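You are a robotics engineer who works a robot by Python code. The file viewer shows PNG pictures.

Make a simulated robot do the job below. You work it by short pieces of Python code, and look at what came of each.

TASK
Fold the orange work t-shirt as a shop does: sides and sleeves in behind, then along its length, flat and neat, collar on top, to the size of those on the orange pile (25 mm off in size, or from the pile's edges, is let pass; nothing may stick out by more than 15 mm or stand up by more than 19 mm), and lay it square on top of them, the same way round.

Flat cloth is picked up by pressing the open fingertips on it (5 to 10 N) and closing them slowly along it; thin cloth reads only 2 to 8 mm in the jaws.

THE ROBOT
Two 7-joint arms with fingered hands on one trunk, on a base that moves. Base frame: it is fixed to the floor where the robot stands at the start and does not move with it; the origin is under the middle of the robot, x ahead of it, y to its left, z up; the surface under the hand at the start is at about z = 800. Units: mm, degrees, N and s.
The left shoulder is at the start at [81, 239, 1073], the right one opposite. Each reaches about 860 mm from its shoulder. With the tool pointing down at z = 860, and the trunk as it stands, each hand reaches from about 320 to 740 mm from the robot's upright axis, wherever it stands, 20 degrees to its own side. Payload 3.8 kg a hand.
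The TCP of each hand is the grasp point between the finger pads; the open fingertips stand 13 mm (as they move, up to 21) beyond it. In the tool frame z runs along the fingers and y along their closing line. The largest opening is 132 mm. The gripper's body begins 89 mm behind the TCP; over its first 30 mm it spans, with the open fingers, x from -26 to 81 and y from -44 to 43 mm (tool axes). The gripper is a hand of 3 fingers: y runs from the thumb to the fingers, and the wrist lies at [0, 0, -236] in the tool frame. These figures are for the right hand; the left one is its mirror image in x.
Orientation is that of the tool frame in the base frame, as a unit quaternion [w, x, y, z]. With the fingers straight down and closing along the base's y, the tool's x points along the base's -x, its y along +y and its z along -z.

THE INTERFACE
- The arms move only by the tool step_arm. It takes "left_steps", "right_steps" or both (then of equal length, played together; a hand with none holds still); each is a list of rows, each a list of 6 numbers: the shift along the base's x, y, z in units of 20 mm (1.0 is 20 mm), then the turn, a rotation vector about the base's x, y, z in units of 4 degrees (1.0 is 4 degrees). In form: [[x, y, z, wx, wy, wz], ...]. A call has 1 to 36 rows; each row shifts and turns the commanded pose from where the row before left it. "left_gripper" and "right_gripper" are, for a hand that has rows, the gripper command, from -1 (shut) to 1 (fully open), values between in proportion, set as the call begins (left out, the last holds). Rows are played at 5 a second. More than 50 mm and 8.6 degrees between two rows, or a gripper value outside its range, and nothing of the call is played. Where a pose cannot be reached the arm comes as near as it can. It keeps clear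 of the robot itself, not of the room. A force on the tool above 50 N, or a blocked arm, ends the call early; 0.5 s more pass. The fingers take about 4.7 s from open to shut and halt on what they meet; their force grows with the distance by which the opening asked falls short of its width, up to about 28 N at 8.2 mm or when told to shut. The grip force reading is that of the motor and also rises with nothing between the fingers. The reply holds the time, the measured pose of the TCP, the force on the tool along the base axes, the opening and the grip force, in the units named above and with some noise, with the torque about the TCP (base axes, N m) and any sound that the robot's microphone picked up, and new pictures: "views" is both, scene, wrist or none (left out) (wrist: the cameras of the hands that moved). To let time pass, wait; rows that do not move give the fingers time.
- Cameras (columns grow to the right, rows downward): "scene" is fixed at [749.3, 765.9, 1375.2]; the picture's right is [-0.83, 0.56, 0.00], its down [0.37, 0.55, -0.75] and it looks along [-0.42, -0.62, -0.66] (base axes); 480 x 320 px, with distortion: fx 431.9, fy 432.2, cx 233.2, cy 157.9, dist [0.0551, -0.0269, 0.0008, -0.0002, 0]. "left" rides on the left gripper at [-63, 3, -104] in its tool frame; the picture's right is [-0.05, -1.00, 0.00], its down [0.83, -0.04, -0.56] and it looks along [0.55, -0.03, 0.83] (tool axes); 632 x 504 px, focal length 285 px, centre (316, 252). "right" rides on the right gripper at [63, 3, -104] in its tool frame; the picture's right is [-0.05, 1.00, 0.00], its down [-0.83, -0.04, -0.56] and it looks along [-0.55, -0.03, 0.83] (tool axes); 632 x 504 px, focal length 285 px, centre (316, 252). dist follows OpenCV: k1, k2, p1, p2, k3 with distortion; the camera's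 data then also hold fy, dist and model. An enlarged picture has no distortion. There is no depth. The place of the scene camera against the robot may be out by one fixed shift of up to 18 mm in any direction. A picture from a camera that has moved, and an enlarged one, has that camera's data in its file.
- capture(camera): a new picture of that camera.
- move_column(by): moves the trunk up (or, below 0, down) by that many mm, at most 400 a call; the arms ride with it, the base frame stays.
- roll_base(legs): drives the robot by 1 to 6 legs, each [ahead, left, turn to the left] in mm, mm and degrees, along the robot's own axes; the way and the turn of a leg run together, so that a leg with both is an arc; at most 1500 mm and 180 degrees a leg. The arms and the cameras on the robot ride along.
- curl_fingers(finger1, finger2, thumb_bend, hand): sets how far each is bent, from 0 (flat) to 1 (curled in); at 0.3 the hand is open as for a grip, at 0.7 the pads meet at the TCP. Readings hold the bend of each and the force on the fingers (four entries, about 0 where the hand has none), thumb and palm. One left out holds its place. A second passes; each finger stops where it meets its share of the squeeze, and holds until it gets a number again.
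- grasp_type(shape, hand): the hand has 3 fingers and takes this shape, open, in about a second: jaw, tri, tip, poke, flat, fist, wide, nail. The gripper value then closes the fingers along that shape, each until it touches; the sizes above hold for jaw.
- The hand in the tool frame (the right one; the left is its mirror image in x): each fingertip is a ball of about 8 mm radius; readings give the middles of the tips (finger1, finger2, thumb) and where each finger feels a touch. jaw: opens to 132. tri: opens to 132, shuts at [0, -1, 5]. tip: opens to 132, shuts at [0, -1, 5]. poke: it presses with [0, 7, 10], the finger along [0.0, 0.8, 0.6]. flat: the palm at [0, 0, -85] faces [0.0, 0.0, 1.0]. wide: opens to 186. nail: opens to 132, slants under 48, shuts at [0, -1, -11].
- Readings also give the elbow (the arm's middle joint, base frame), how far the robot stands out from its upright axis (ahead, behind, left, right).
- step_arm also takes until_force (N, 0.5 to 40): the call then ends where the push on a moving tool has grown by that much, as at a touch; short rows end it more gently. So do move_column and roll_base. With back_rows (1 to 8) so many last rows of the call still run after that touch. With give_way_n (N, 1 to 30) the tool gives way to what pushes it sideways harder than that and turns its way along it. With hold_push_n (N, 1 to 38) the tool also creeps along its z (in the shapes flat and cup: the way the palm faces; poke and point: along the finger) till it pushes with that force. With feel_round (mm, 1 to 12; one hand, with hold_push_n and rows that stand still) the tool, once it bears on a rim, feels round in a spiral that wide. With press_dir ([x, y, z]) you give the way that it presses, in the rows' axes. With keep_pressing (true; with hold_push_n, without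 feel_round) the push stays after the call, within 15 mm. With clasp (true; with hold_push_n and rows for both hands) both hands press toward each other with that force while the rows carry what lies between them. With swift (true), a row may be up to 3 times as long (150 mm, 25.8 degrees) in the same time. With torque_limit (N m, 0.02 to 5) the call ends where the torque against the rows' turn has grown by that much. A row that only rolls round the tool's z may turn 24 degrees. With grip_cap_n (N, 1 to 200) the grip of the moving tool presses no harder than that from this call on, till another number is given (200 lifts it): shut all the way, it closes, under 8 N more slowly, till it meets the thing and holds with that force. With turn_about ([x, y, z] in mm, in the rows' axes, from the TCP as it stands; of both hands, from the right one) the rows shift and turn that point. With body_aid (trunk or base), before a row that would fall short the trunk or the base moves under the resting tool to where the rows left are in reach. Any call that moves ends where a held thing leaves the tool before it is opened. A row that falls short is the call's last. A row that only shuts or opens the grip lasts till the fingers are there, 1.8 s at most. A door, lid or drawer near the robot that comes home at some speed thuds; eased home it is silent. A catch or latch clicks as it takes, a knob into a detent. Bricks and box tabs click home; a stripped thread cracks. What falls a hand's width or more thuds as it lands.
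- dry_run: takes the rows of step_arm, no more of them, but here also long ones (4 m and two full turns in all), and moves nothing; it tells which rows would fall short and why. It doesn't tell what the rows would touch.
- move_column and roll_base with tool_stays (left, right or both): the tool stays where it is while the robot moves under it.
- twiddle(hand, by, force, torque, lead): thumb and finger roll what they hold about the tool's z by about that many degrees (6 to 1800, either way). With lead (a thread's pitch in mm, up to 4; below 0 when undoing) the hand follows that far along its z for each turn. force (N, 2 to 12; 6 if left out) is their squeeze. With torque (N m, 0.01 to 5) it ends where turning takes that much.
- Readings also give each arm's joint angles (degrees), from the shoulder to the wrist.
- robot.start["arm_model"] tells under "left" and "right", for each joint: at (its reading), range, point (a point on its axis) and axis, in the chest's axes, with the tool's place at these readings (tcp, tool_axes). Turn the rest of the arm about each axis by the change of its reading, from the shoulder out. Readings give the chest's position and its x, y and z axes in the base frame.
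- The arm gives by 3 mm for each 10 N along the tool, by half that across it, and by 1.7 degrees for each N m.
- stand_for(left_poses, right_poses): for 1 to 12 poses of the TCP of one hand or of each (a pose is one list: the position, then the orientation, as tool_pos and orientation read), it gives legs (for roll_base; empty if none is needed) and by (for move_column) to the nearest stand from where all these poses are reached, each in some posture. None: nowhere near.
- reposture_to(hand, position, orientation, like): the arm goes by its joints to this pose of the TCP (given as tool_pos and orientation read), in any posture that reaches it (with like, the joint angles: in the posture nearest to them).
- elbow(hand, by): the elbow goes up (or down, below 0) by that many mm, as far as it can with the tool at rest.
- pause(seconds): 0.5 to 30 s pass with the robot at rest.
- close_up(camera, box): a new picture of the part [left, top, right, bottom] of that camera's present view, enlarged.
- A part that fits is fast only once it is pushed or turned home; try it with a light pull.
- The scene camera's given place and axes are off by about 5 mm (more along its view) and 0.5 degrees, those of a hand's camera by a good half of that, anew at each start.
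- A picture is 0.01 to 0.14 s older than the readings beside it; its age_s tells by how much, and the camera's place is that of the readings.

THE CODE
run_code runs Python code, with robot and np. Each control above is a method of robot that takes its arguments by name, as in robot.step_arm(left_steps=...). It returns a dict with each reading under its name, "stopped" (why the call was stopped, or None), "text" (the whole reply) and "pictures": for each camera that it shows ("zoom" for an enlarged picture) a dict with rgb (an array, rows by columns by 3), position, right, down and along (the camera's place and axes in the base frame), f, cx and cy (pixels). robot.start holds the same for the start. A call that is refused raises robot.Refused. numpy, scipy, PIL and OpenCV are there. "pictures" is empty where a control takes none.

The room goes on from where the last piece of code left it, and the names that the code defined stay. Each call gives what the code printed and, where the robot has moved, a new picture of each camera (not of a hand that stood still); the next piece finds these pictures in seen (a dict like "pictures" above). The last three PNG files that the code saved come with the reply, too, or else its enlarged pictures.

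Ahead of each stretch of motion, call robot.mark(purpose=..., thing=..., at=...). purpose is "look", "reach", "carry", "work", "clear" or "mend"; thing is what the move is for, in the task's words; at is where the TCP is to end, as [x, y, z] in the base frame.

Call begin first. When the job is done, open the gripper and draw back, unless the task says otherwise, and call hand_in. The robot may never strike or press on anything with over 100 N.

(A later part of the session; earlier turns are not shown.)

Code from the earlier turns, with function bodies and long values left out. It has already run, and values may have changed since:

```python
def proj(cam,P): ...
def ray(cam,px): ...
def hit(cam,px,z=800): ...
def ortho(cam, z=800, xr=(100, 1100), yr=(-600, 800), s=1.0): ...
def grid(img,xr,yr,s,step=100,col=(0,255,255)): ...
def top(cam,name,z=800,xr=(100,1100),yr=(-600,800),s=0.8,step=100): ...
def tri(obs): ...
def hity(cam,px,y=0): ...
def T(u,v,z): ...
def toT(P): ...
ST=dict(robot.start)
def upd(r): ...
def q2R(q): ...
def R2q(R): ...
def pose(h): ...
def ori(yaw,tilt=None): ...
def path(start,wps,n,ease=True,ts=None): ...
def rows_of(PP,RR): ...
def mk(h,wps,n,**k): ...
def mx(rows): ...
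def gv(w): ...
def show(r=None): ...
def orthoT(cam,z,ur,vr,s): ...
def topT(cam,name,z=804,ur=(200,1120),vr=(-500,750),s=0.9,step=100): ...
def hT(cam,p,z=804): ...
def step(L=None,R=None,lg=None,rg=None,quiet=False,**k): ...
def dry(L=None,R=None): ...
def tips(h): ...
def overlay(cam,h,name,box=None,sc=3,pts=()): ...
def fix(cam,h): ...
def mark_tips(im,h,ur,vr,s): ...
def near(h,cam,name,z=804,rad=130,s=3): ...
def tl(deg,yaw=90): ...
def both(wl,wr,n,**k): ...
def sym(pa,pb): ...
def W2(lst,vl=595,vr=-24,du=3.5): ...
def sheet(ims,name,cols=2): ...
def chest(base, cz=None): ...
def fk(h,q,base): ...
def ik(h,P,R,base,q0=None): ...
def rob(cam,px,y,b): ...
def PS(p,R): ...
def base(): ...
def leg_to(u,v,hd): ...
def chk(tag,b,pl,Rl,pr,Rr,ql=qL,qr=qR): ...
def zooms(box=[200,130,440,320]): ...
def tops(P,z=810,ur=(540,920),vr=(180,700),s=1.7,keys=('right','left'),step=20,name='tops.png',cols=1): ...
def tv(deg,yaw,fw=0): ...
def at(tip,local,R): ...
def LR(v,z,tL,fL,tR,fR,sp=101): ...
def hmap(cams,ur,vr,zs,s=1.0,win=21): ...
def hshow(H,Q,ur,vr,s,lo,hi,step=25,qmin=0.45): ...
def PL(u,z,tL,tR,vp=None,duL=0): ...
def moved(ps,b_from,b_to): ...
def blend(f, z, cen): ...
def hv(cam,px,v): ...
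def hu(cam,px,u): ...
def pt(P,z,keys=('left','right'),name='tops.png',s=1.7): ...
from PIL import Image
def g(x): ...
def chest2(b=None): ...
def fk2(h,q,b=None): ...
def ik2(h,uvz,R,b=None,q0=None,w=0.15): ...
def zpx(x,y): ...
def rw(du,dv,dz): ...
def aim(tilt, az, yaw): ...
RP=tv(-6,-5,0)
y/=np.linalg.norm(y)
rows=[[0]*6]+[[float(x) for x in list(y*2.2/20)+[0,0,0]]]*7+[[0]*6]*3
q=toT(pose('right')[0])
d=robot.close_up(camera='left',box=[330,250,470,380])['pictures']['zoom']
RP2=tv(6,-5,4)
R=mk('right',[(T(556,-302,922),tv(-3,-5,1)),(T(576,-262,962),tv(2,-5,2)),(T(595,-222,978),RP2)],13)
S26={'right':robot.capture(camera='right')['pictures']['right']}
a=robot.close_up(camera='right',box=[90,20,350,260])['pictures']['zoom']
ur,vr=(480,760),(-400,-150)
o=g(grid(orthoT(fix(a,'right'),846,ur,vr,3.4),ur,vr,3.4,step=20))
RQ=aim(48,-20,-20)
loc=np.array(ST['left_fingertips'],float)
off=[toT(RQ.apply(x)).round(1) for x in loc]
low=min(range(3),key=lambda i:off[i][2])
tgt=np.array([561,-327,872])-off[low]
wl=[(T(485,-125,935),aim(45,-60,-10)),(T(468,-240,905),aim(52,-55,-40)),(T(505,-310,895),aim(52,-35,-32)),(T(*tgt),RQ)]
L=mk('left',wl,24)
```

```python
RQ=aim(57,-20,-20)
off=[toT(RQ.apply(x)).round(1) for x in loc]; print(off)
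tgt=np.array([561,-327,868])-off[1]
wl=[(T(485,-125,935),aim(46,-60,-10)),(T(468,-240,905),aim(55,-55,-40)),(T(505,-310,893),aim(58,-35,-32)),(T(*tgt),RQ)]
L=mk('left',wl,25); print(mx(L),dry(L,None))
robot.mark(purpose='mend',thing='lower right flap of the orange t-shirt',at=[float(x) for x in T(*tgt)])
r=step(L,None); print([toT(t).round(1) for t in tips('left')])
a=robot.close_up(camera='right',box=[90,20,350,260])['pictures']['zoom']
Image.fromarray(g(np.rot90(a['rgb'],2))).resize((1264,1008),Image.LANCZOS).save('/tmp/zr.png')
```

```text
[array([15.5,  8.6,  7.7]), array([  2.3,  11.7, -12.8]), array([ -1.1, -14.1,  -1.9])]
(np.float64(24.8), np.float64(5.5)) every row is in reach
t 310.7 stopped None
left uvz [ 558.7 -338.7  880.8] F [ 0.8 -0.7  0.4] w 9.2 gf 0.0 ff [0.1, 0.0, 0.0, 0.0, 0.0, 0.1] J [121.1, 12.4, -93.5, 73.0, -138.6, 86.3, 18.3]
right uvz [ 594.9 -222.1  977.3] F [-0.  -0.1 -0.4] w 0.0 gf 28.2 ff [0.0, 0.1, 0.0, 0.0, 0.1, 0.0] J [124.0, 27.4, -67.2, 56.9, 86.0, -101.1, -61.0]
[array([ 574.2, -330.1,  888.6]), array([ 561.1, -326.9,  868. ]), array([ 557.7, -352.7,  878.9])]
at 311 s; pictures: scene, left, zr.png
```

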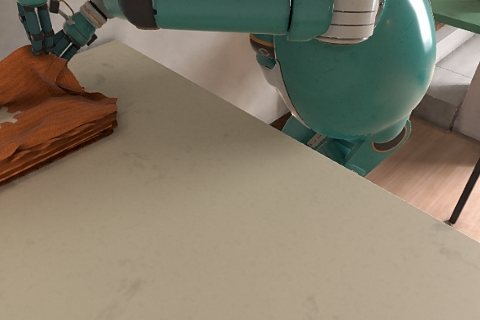

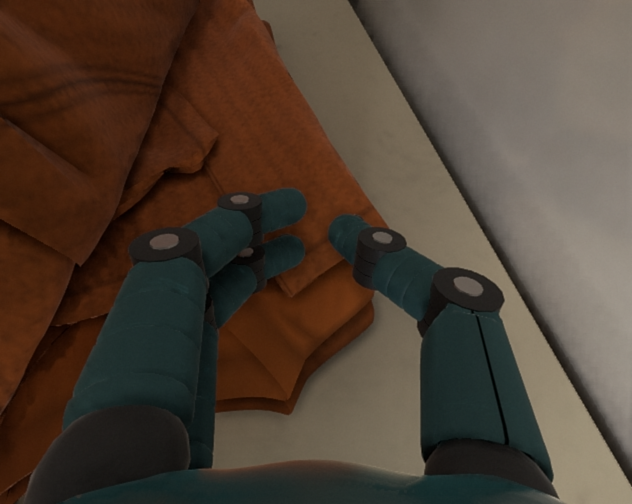

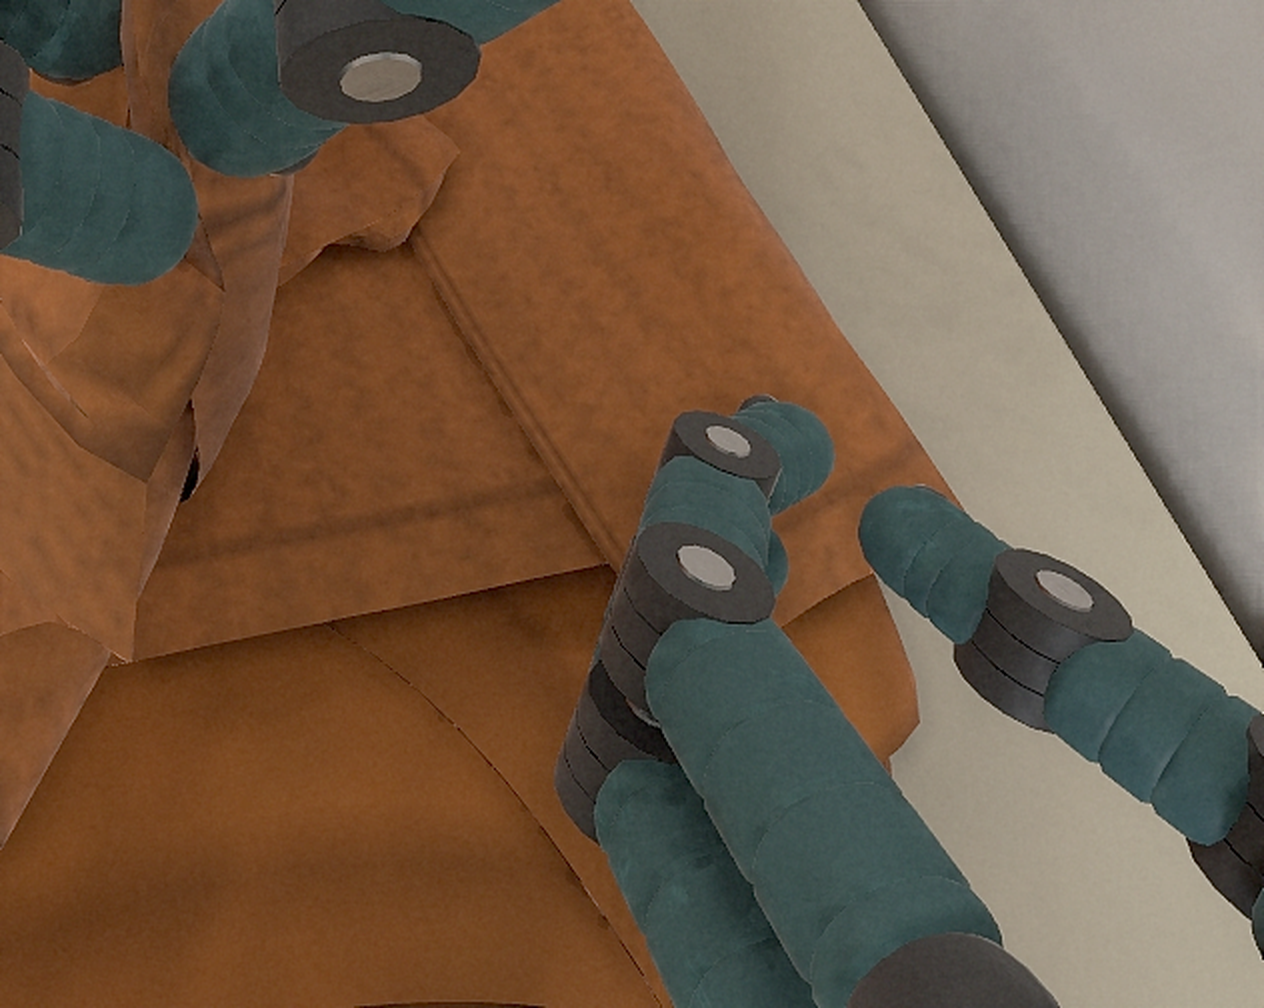

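```python
fa=fix(a,'right')
print('lower finger by right cam',hT(fa,zpx(742,562),868),' thumb',hT(fa,zpx(908,535),879),' upper',hT(fa,zpx(785,452),888.6))
l=robot.capture(camera='left')['pictures']['left']
print('flap corner by left cam',hT(l,(290,297),846),' by right',hT(fix(S26['rz'],'right'),zpx(690,690),846))
P_,e=tri([(l,(290,297)),(fix(S26['rz'],'right'),zpx(690,690))]); print(toT(P_),e)
```

```text
lower finger by right cam [ 564. -322.  868.]  thumb [ 562. -346.  879.]  upper [ 575. -325.  889.]
flap corner by left cam [ 548. -323.  846.]  by right [ 549. -315.  846.]
[ 551.32162781 -322.95688987  829.8       ] [0.5, 0.5]
at 311 s; pictures: none, as the robot has not moved
```

```python
robot.mark(purpose='mend',thing='lower right flap of the orange t-shirt',at=[float(x) for x in T(556,-293,860)])
r=step([rw(-1,-0.7,-3.5)]*3+[rw(0,0,-2.5)]*7,None,until_force=2.0)
print([toT(t).round(1) for t in tips('left')])
rows=[rw(0,0,0)]+[rw(0,4.8,0)[:5]+[1.2/4]]*10
r=step(rows,None,hold_push_n=2.5,press_dir=[0,0,-1])
print([toT(t).round(1) for t in tips('left')])
a=robot.close_up(camera='right',box=[90,20,350,260])['pictures']['zoom']
l=robot.capture(camera='left')['pictures']['left']
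ur,vr=(480,760),(-400,-200)
sheet([g(grid(orthoT(fix(a,'right'),846,ur,vr,3.2),ur,vr,3.2,step=20)),g(grid(orthoT(l,846,ur,vr,3.2),ur,vr,3.2,step=20))],'/tmp/o.png')
```

```text
t 312.8 stopped stopped in row 8 (left hand): the force on the tool changed by as much as was asked; the commanded pose now lies on the row's line, as far along as the tool got
left uvz [ 556.3 -341.2  863.5] F [ 1.2 -0.8  1.9] w 9.2 gf 0.1 ff [0.1, 0.0, 0.0, 0.0, 0.1, 0.0] J [119.6, 10.9, -94.5, 71.4, -139.7, 85.3, 19.2]
right uvz [ 594.9 -222.   977.2] F [-0.  -0.1 -0.4] w 0.0 gf 27.8 ff [0.0, 0.1, 0.0, 0.0, 0.0, 0.1] J [124.0, 27.4, -67.2, 56.9, 86.0, -101.1, -61.0]
[array([ 571.9, -332.6,  871.3]), array([ 558.7, -329.4,  850.7]), array([ 555.2, -355.2,  861.6])]
t 315.4 stopped None
left uvz [ 556.  -293.3  863.3] F [ 1.4 -2.1  3.7] w 9.2 gf 0.0 ff [0.0, 0.0, 0.0, 0.0, 0.0, 0.0] J [119.0, 11.5, -93.6, 74.7, -136.7, 97.1, 27.1]
right uvz [ 594.8 -222.1  977.5] F [-0.1 -0.1 -0.4] w 0.0 gf 28.1 ff [0.0, 0.1, 0.0, 0.0, 0.0, 0.0] J [124.0, 27.4, -67.2, 56.9, 86.0, -101.1, -61.0]
[array([ 569.4, -281.7,  871. ]), array([ 556.5, -280. ,  849.7]), array([ 557.9, -307.3,  861.5])]
at 316 s; pictures: scene, left, o.png
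```

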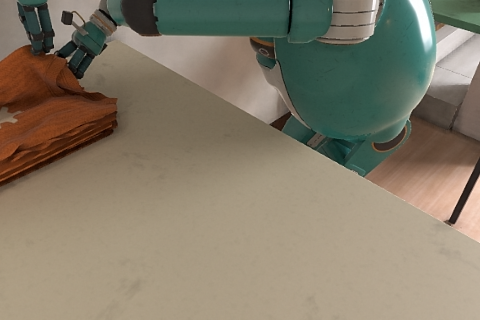

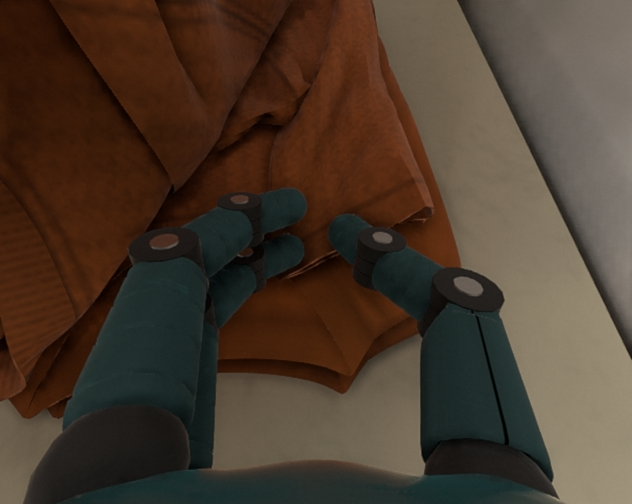

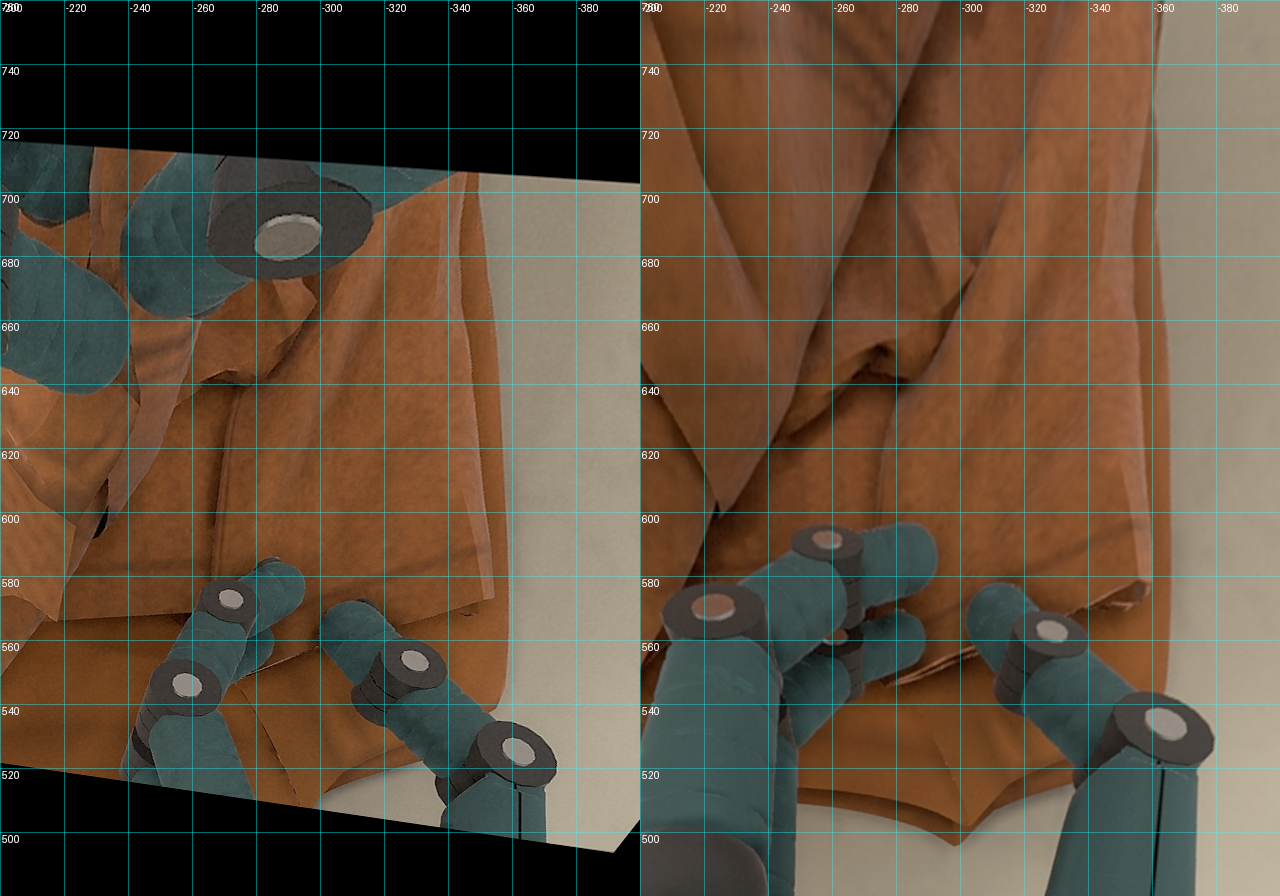

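```python
p0,R0_=pose('left'); q=toT(p0)
robot.mark(purpose='clear',thing='lower right flap of the orange t-shirt',at=[float(x) for x in T(520,-70,965)])
wl=[(T(q[0]-3,q[1]-2,q[2]+20),R0_),(T(505,-292,897),aim(57,-25,-22)),(T(468,-235,907),aim(55,-52,-36)),(T(485,-125,938),aim(46,-60,-10)),(T(520,-70,965),aim(38,-45,20))]
L=mk('left',wl,24); print(mx(L),dry(L,None))
r=step(L,None,lg=60,quiet=True); print(r['stopped'])
a=robot.close_up(camera='right',box=[90,20,350,260])['pictures']['zoom']
o1=g(grid(orthoT(fix(a,'right'),846,ur,vr,3.2),ur,vr,3.2,step=20))
robot.mark(purpose='mend',thing='right shoulder of the orange t-shirt',at=[float(x) for x in T(536,-339,860)])
R=mk('right',[(T(573,-268,962),tv(2,-5,2)),(T(550,-310,920),tv(-3,-5,1)),(T(538,-335,880),RP),(T(535,-339,861),RP)],17)
r=step(None,R); print(toT(ST['right_elbow']))
Image.fromarray(o1).save('/tmp/o.png')
```

```text
(np.float64(22.5), np.float64(5.4)) every row is in reach
None
t 324.7 stopped None
left uvz [519.9 -70.  964.3] F [ 0.7 -0.7  0.9] w 59.6 gf 0.0 ff [0.1, 0.1, 0.1, 0.0, 0.1, 0.0] J [115.3, 69.5, -69.1, 140.3, -113.4, 84.7, 62.0]
right uvz [ 534.5 -339.2  861.3] F [0.5 0.4 0.4] w 0.0 gf 28.5 ff [0.0, 0.0, 0.1, 0.0, 0.0, 0.0] J [106.0, 43.4, -64.0, 63.6, 90.0, -94.2, -73.8]
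[ 238.04579118 -388.52837901 1071.9       ]
at 325 s; pictures: scene, right, left, o.png
```

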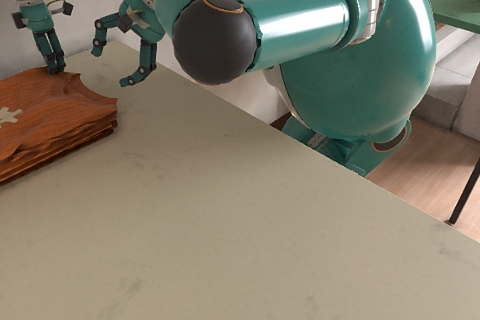

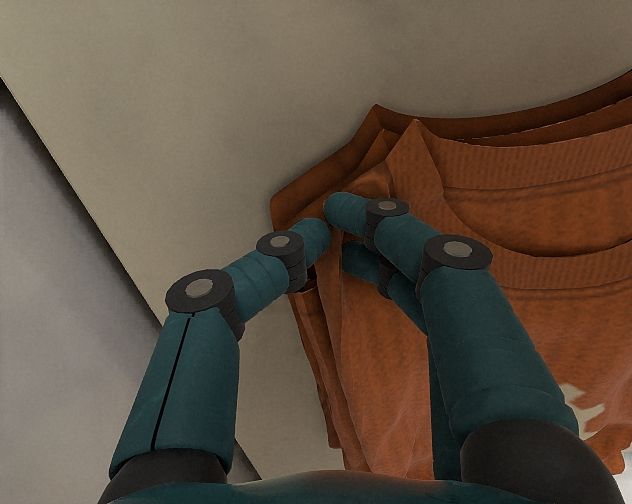

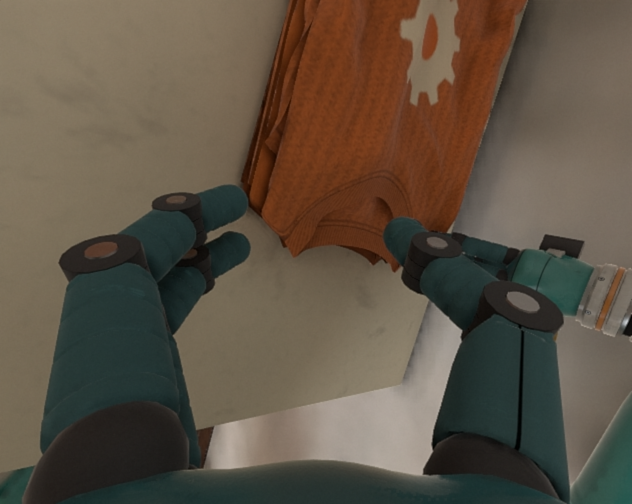

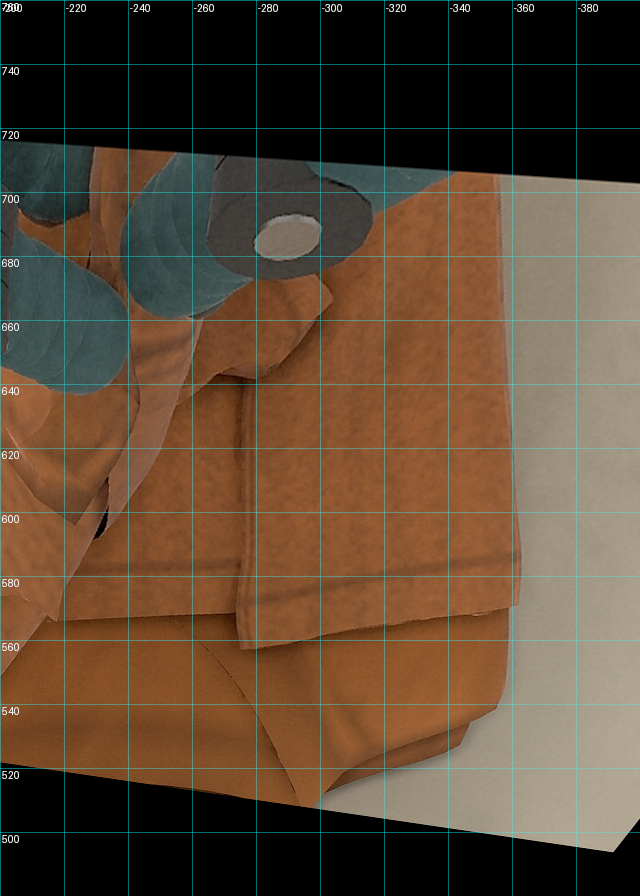

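```python
robot.mark(purpose='clear',thing='right shoulder of the orange t-shirt',at=[float(x) for x in T(560,-290,1000)])
rows=[[0]*6]+[[float(x) for x in list(-y*2.2/20)+[0,0,0]]]*6+[[0]*6]
step(None,rows,rg=42,quiet=True)
q=toT(pose('right')[0])
RV=tv(0,-5,8)
R=mk('right',[(T(q[0],q[1],q[2]+30),RP),(T(560,-310,1000),RV)],12)
step(None,R,rg=100); print(toT(ST['right_elbow']))
S27={'right':robot.capture(camera='right')['pictures']['right'],'left':robot.capture(camera='left')['pictures']['left']}
a=robot.close_up(camera='right',box=[215,40,545,400])['pictures']['zoom']; S27['rz']=a
ur,vr=(480,900),(-400,-50)
sheet([g(grid(orthoT(fix(S27['right'],'right'),z,ur,vr,2.2),ur,vr,2.2,step=25)) for z in (848,868)],'/tmp/o.png')
Image.fromarray(g(np.rot90(a['rgb'],2))).resize((1264,1008),Image.LANCZOS).save('/tmp/zr.png')
```

```text
t 330.0 stopped None
left uvz [519.8 -70.  964.3] F [ 0.4 -0.5  0.8] w 59.6 gf 0.0 ff [0.0, 0.0, 0.1, 0.1, 0.1, 0.0] J [115.2, 69.4, -69.2, 140.3, -113.5, 84.6, 62.0]
right uvz [ 559.7 -310.5 1000.1] F [-0.1 -0.1 -0.1] w 99.5 gf 0.0 ff [0.1, 0.1, 0.1, 0.0, 0.0, 0.0] J [118.6, 43.4, -60.9, 66.8, 88.6, -99.9, -67.2]
[ 248.21034754 -372.47902407 1143.2       ]
at 330 s; pictures: scene, right, o.png, zr.png
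```

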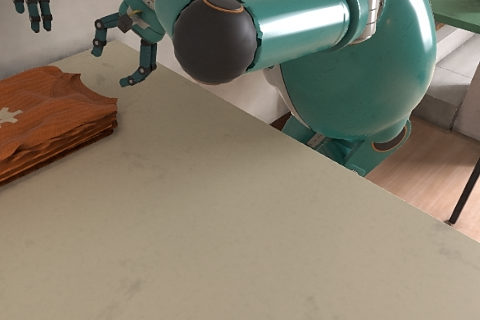

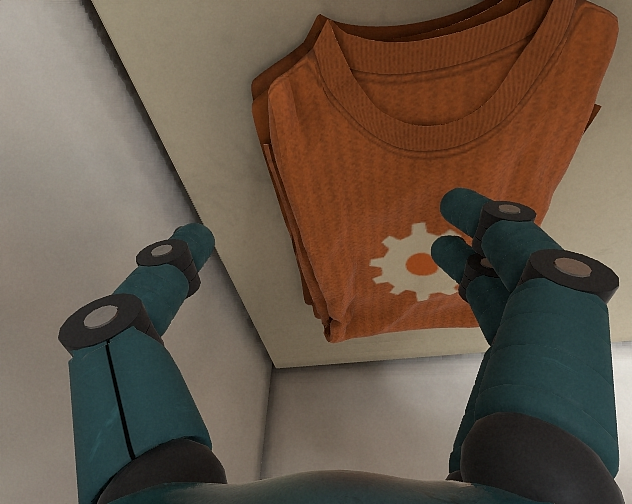

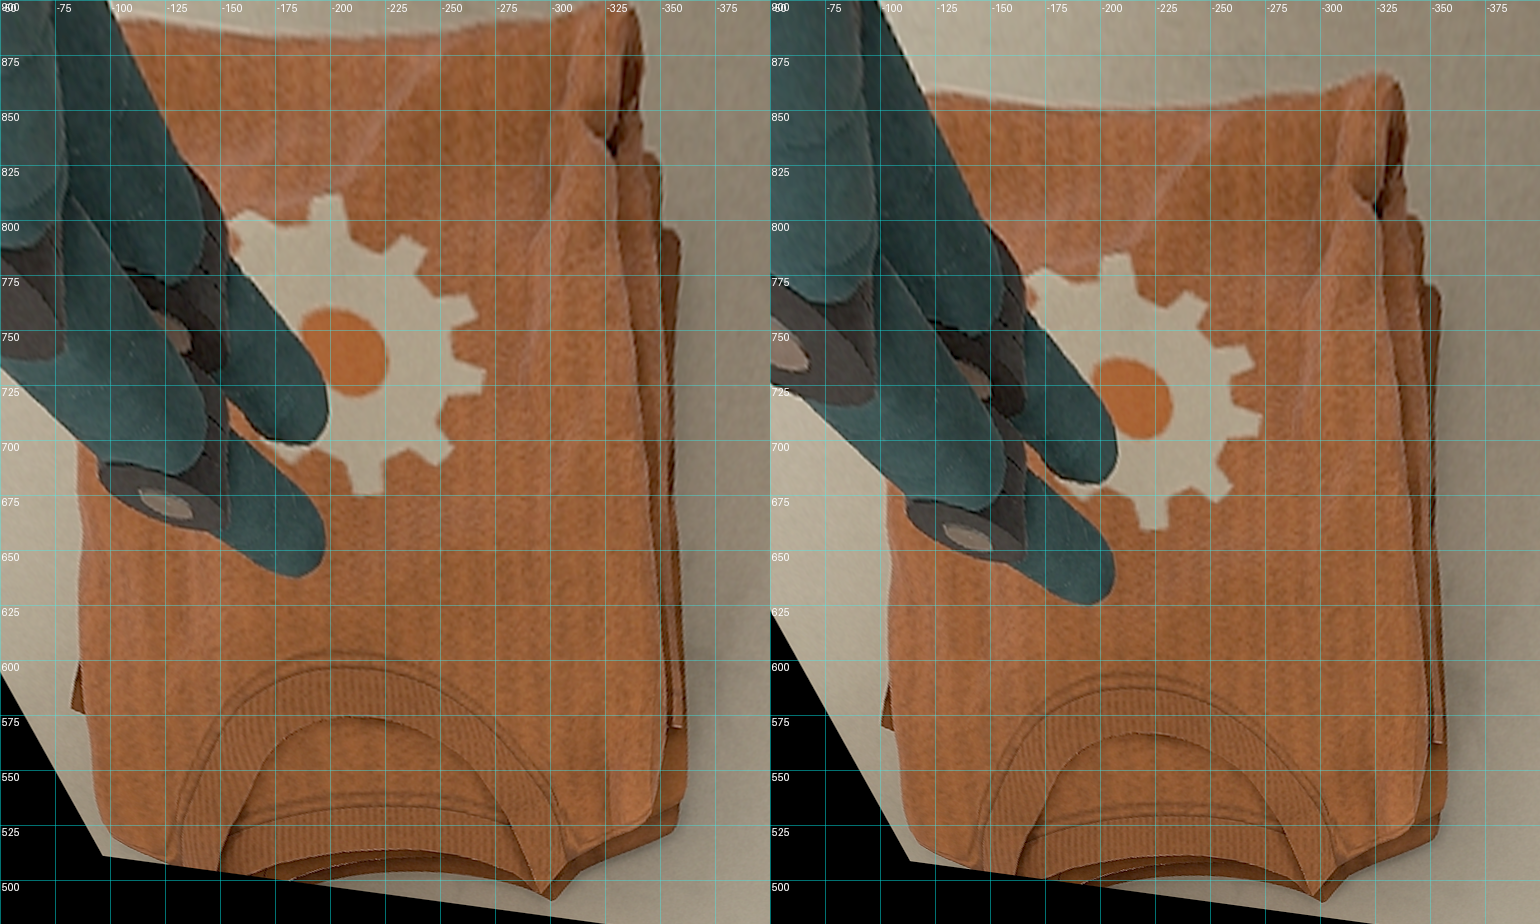

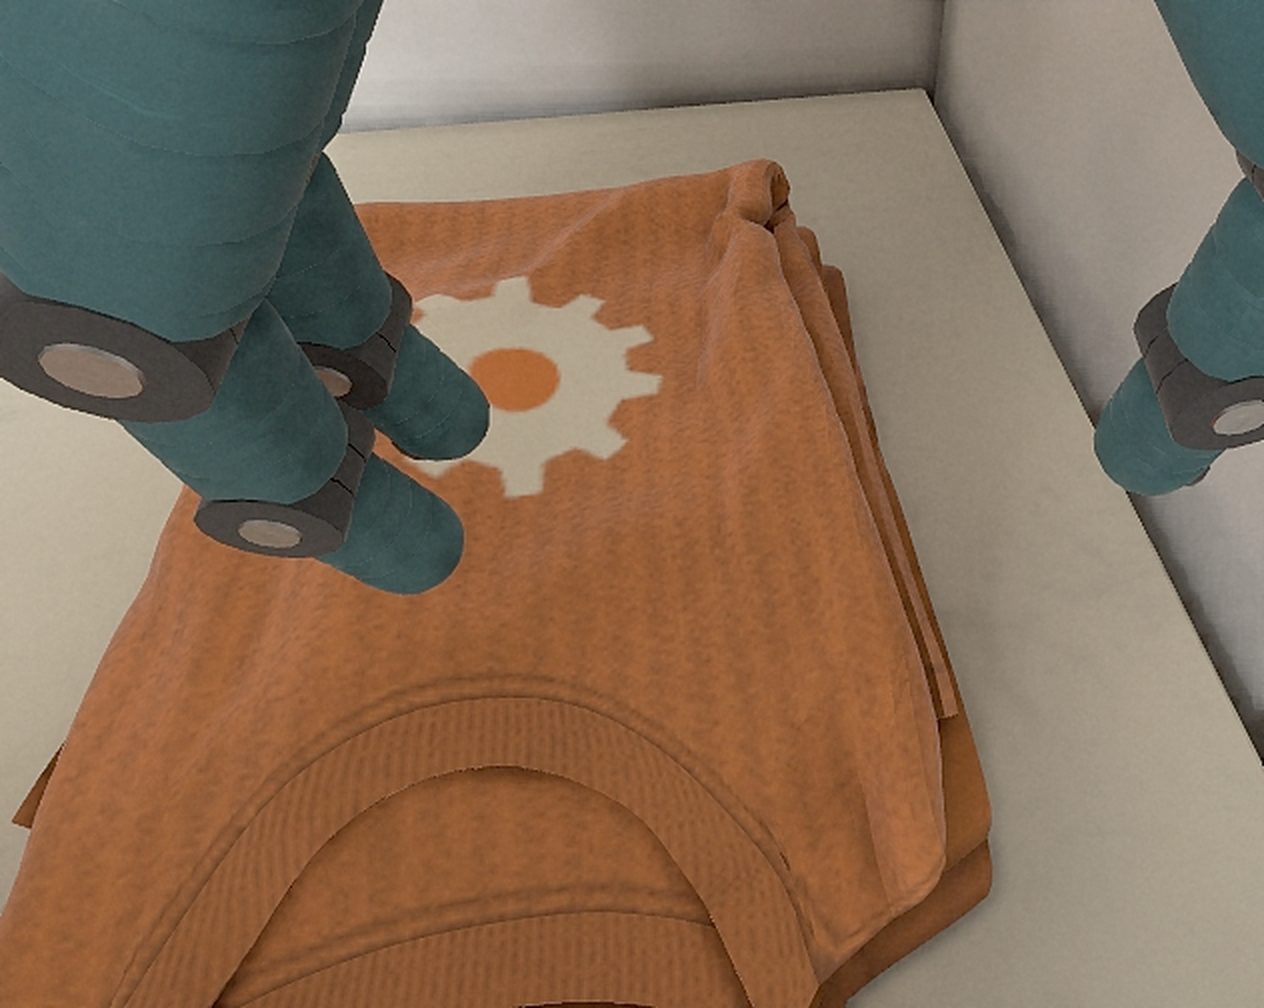

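```python
robot.mark(purpose='mend',thing='far right corner of the orange t-shirt',at=[float(x) for x in T(667,-180,1000)])
r=robot.roll_base(legs=[leg_to(102,92,-18.6)]); upd(r); show(r); print(r['stopped'],base(),toT(ST['right_elbow']))
S28={'right':robot.capture(camera='right')['pictures']['right'],'left':robot.capture(camera='left')['pictures']['left']}
a=robot.close_up(camera='right',box=[100,0,500,300])['pictures']['zoom']; S28['rz']=a
print(toT(a['position']),toT(S27['rz']['position']))
Image.fromarray(g(np.rot90(a['rgb'],2))).resize((1264,1008),Image.LANCZOS).save('/tmp/zr.png')
```

```text
t 331.6 stopped None
left uvz [575.3  37.6 963.9] F [ 0.6 -0.3  0.7] w 59.6 gf 0.0 ff [0.1, 0.1, 0.0, 0.0, 0.0, 0.1] J [115.1, 69.4, -69.3, 140.2, -113.6, 84.6, 62.0]
right uvz [ 668.3 -187.5  999.7] F [ 0.3 -0.1 -0.2] w 99.5 gf 0.1 ff [0.0, 0.1, 0.0, 0.1, 0.0, 0.0] J [118.5, 43.4, -60.9, 66.8, 88.6, -99.9, -67.2]
None (np.float64(103.2), np.float64(96.7), -18.9) [ 378.8192434  -319.32682447 1143.        ]
[ 591.63782348 -196.33661358 1094.6       ] [ 482.87914628 -301.9493502  1095.2       ]
at 332 s; pictures: scene, right, left, zr.png
```

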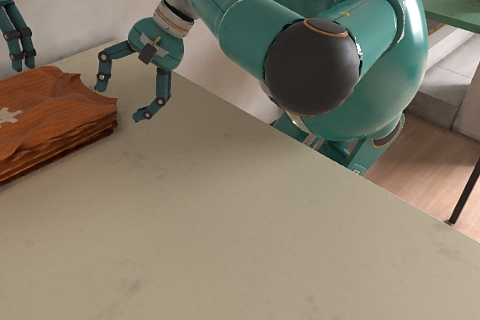

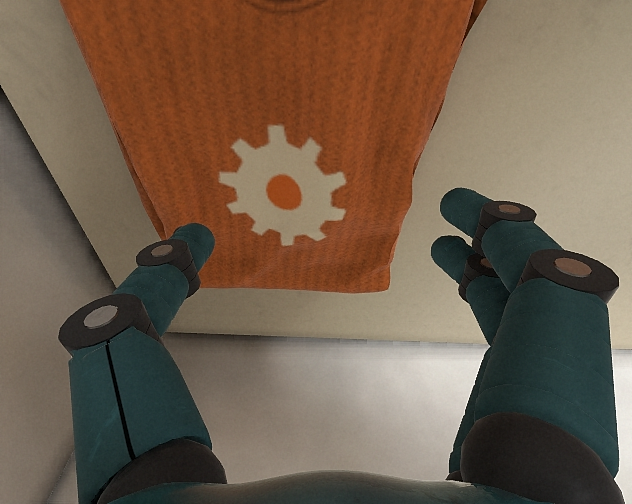

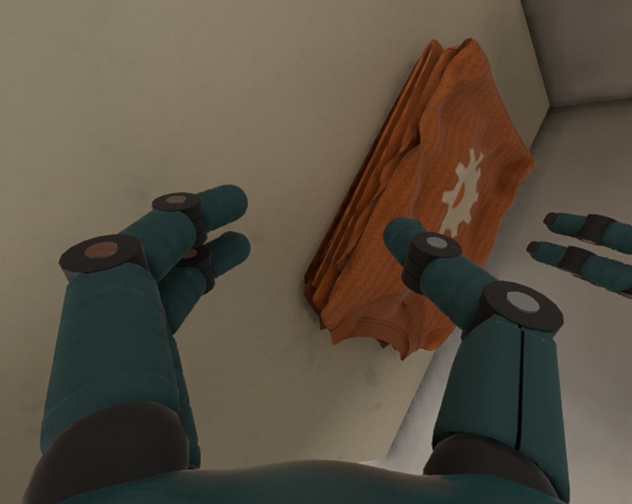

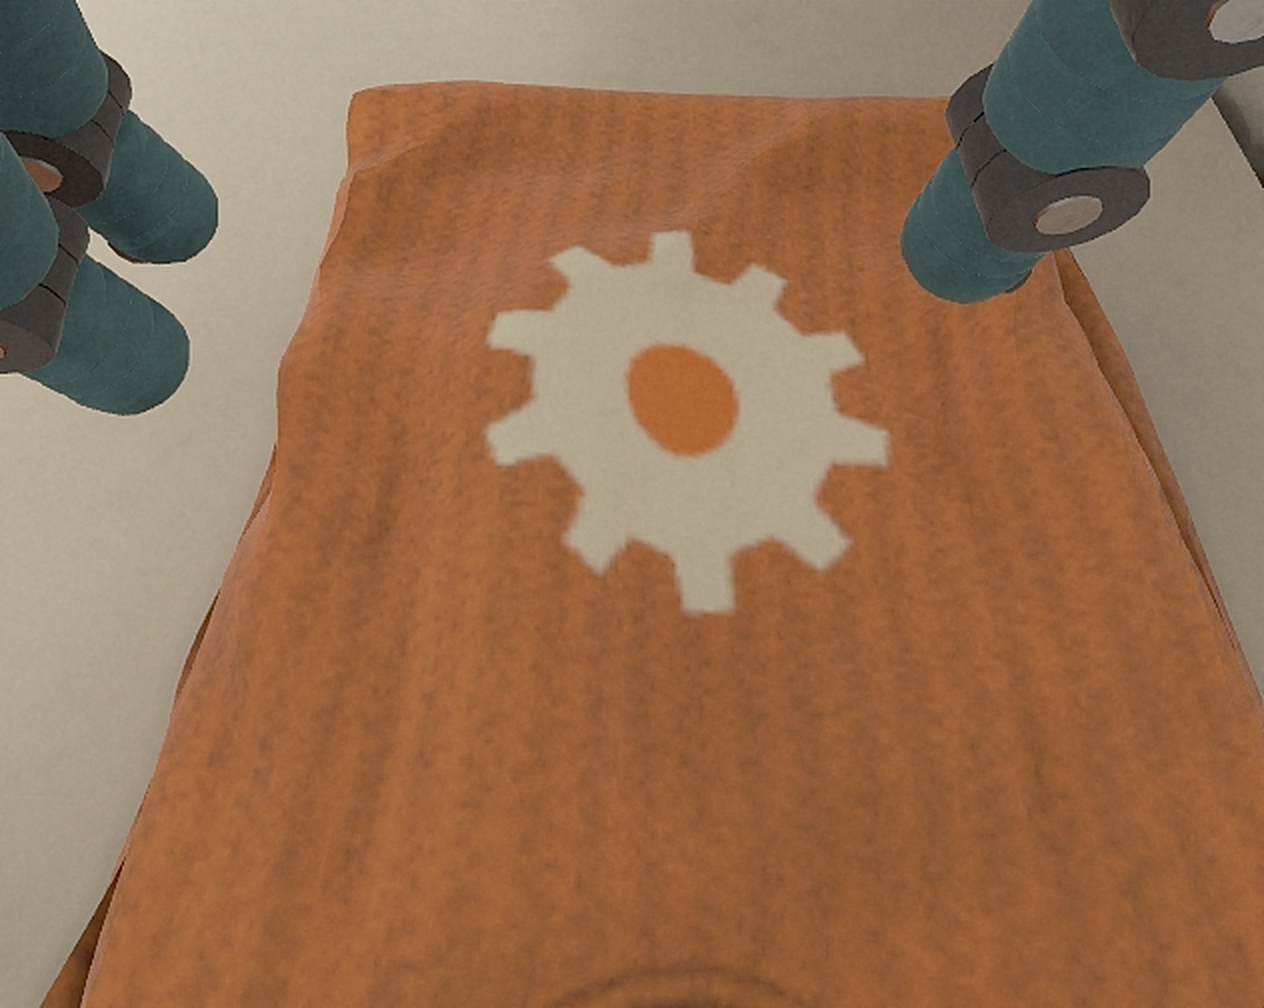

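```python
ur,vr=(570,890),(-370,-70)
zs=np.arange(836,896,1.0)
H,Q=hmap([fix(S27['rz'],'right'),fix(S28['rz'],'right')],ur,vr,zs,s=1.5,win=25)
im=hshow(H,Q,ur,vr,1.5,845,890,step=20)
print(type(im))
if im is not None:
    (im if hasattr(im,'save') else Image.fromarray(im)).save('/tmp/h.png')
d=robot.close_up(camera='left',box=[290,20,560,370])['pictures']['zoom']; S28['lz']=d
Image.fromarray(g(d['rgb'])).resize((1264,1008),Image.LANCZOS).rotate(-115,expand=True,resample=Image.BICUBIC).save('/tmp/zl.png')
```

```text
<class 'numpy.ndarray'>
at 332 s; pictures: h.png, zl.png
```

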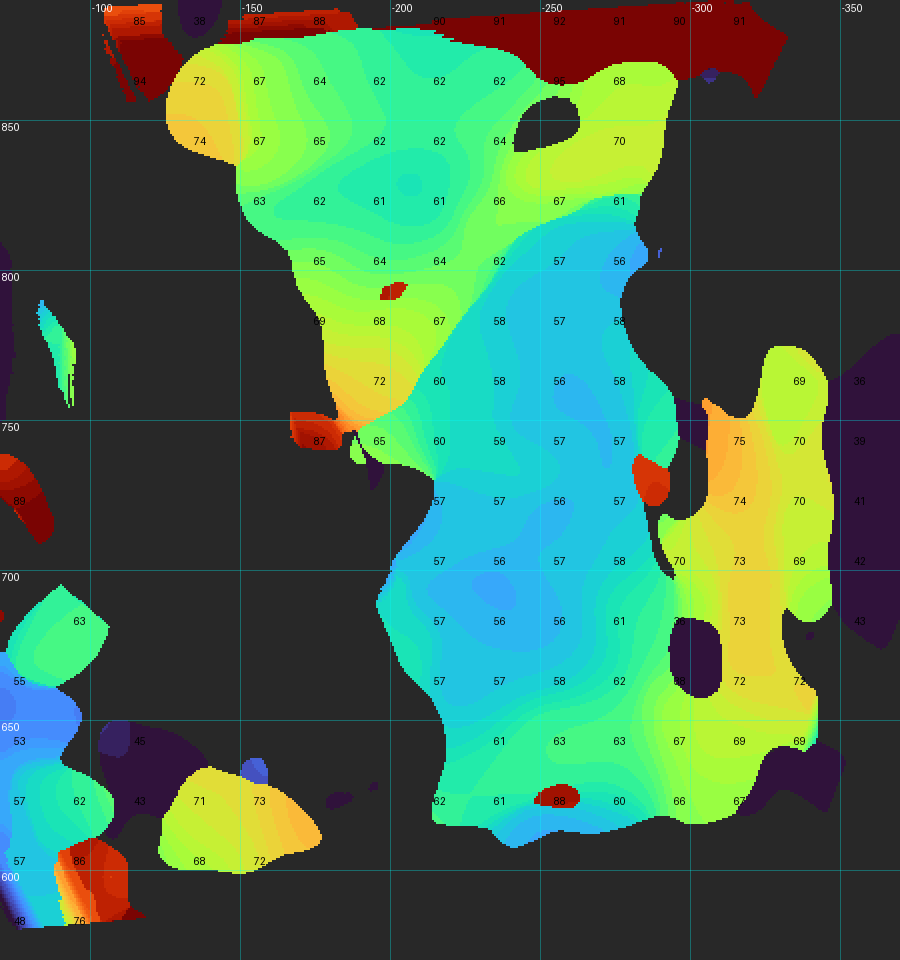

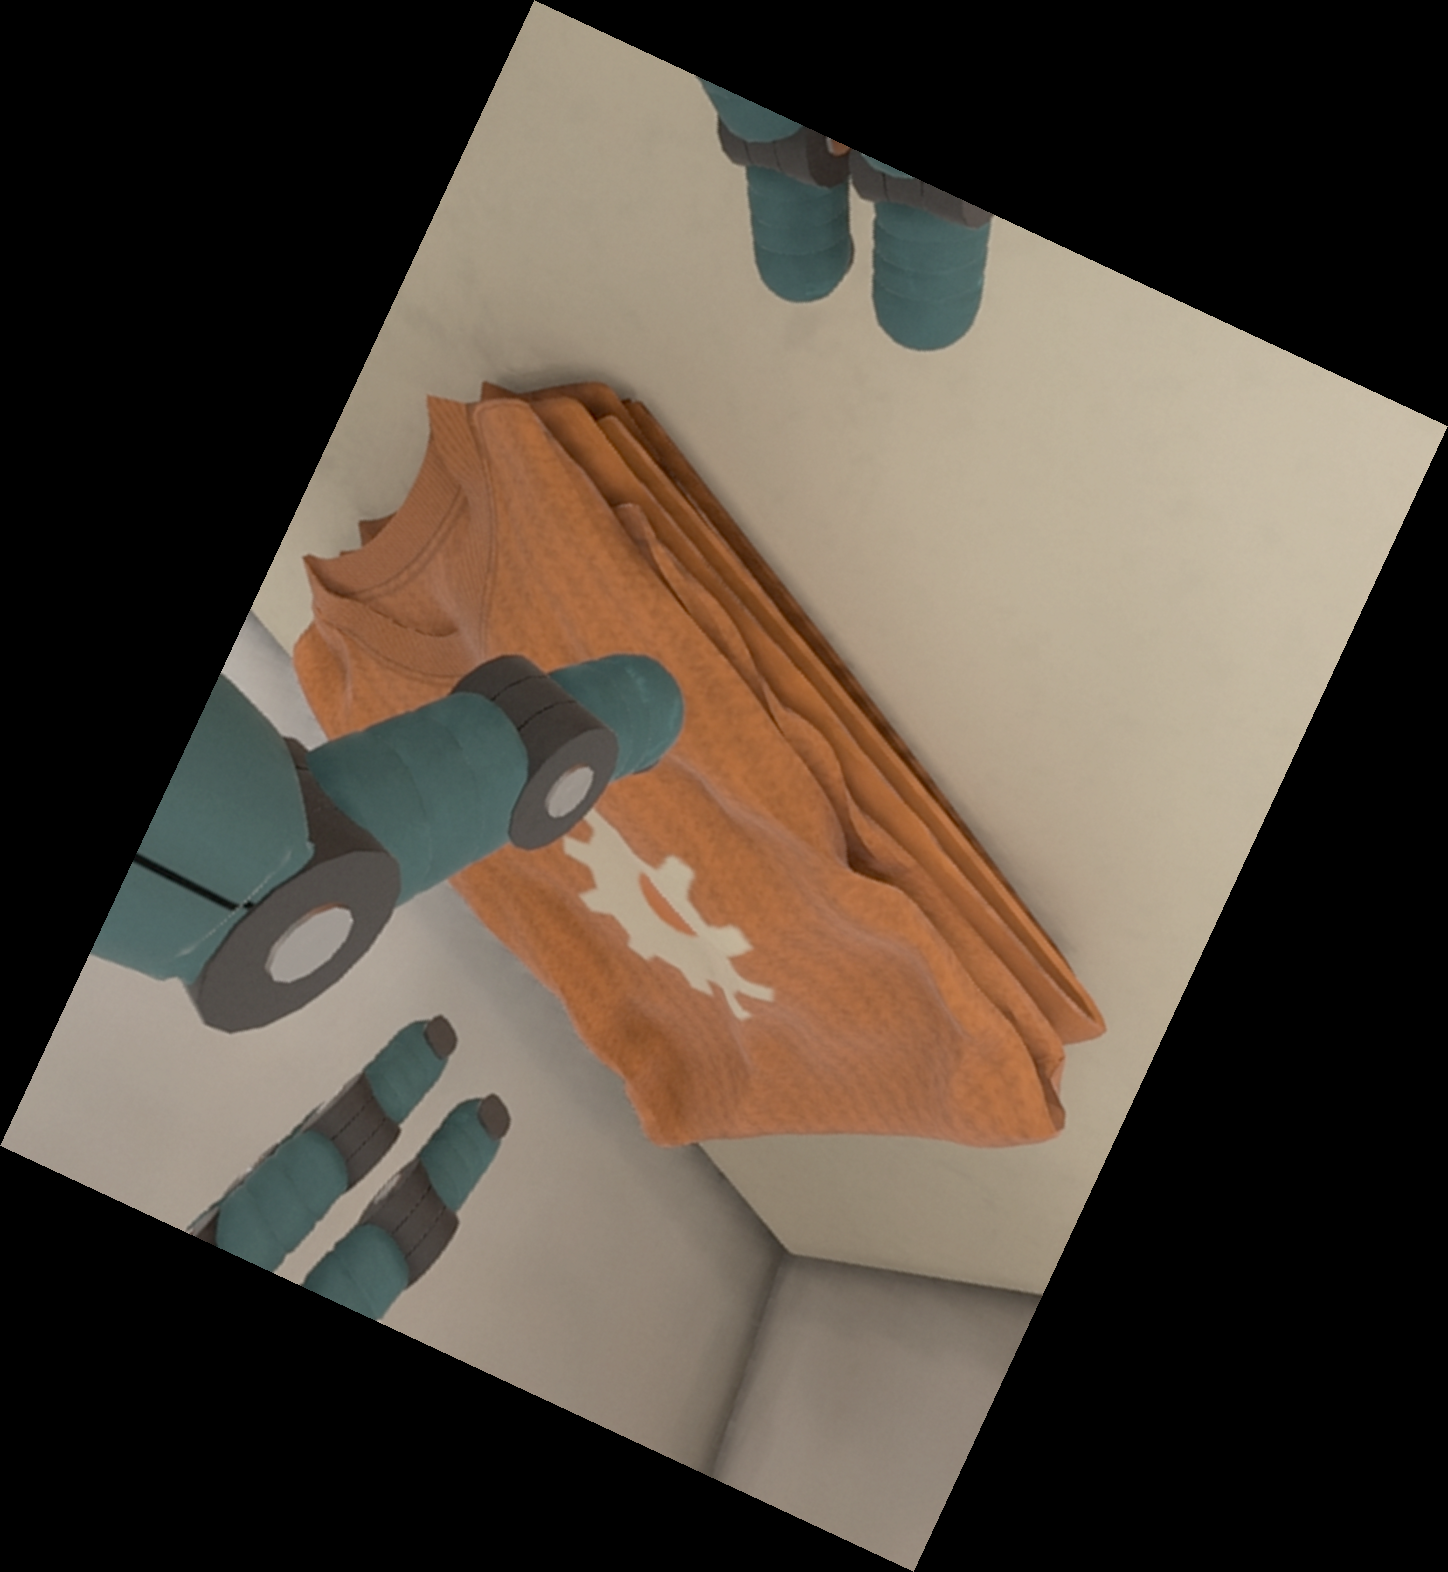

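```python
robot.mark(purpose='mend',thing='far right corner of the orange t-shirt',at=[float(x) for x in T(672,-285,995)])
R=mk('right',[(T(672,-285,995),tv(0,6,9))],8); print(dry(None,R))
step(None,R); print(toT(ST['right_elbow']))
S29={'right':robot.capture(camera='right')['pictures']['right']}
a=robot.close_up(camera='right',box=[190,0,590,310])['pictures']['zoom']; S29['rz']=a
def HM(pairs,ur,vr,name='/tmp/h.png',s=1.5,win=25,qmin=0.45):
    zs=np.arange(836,896,1.0); Hs=[];Qs=[]
    for pr in pairs:
        H,Q=hmap(pr,ur,vr,zs,s=s,win=win); Hs.append(H);Qs.append(Q)
    ims=[hshow(H,Q,ur,vr,s,845,890,step=20,qmin=qmin) for H,Q in zip(Hs,Qs)]
    sheet(ims,name); return Hs,Qs
ur,vr=(570,890),(-370,-70)
Hs,Qs=HM([[fix(S28['rz'],'right'),fix(a,'right')],[fix(S27['rz'],'right'),fix(a,'right')]],ur,vr)
```

```text
every row is in reach
t 333.7 stopped None
left uvz [575.2  37.6 964.1] F [ 0.6 -0.3  0.8] w 59.6 gf 0.0 ff [0.1, 0.1, 0.0, 0.1, 0.0, 0.0] J [115.1, 69.4, -69.3, 140.3, -113.6, 84.6, 62.0]
right uvz [ 672.3 -284.7  995. ] F [-0.1  0.3 -0.2] w 99.5 gf 0.1 ff [0.0, 0.0, 0.0, 0.0, 0.1, 0.1] J [115.9, 49.9, -60.1, 61.9, 85.8, -99.1, -77.1]
[ 357.46802403 -350.92026416 1137.9       ]
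at 334 s; pictures: scene, right, h.png
```

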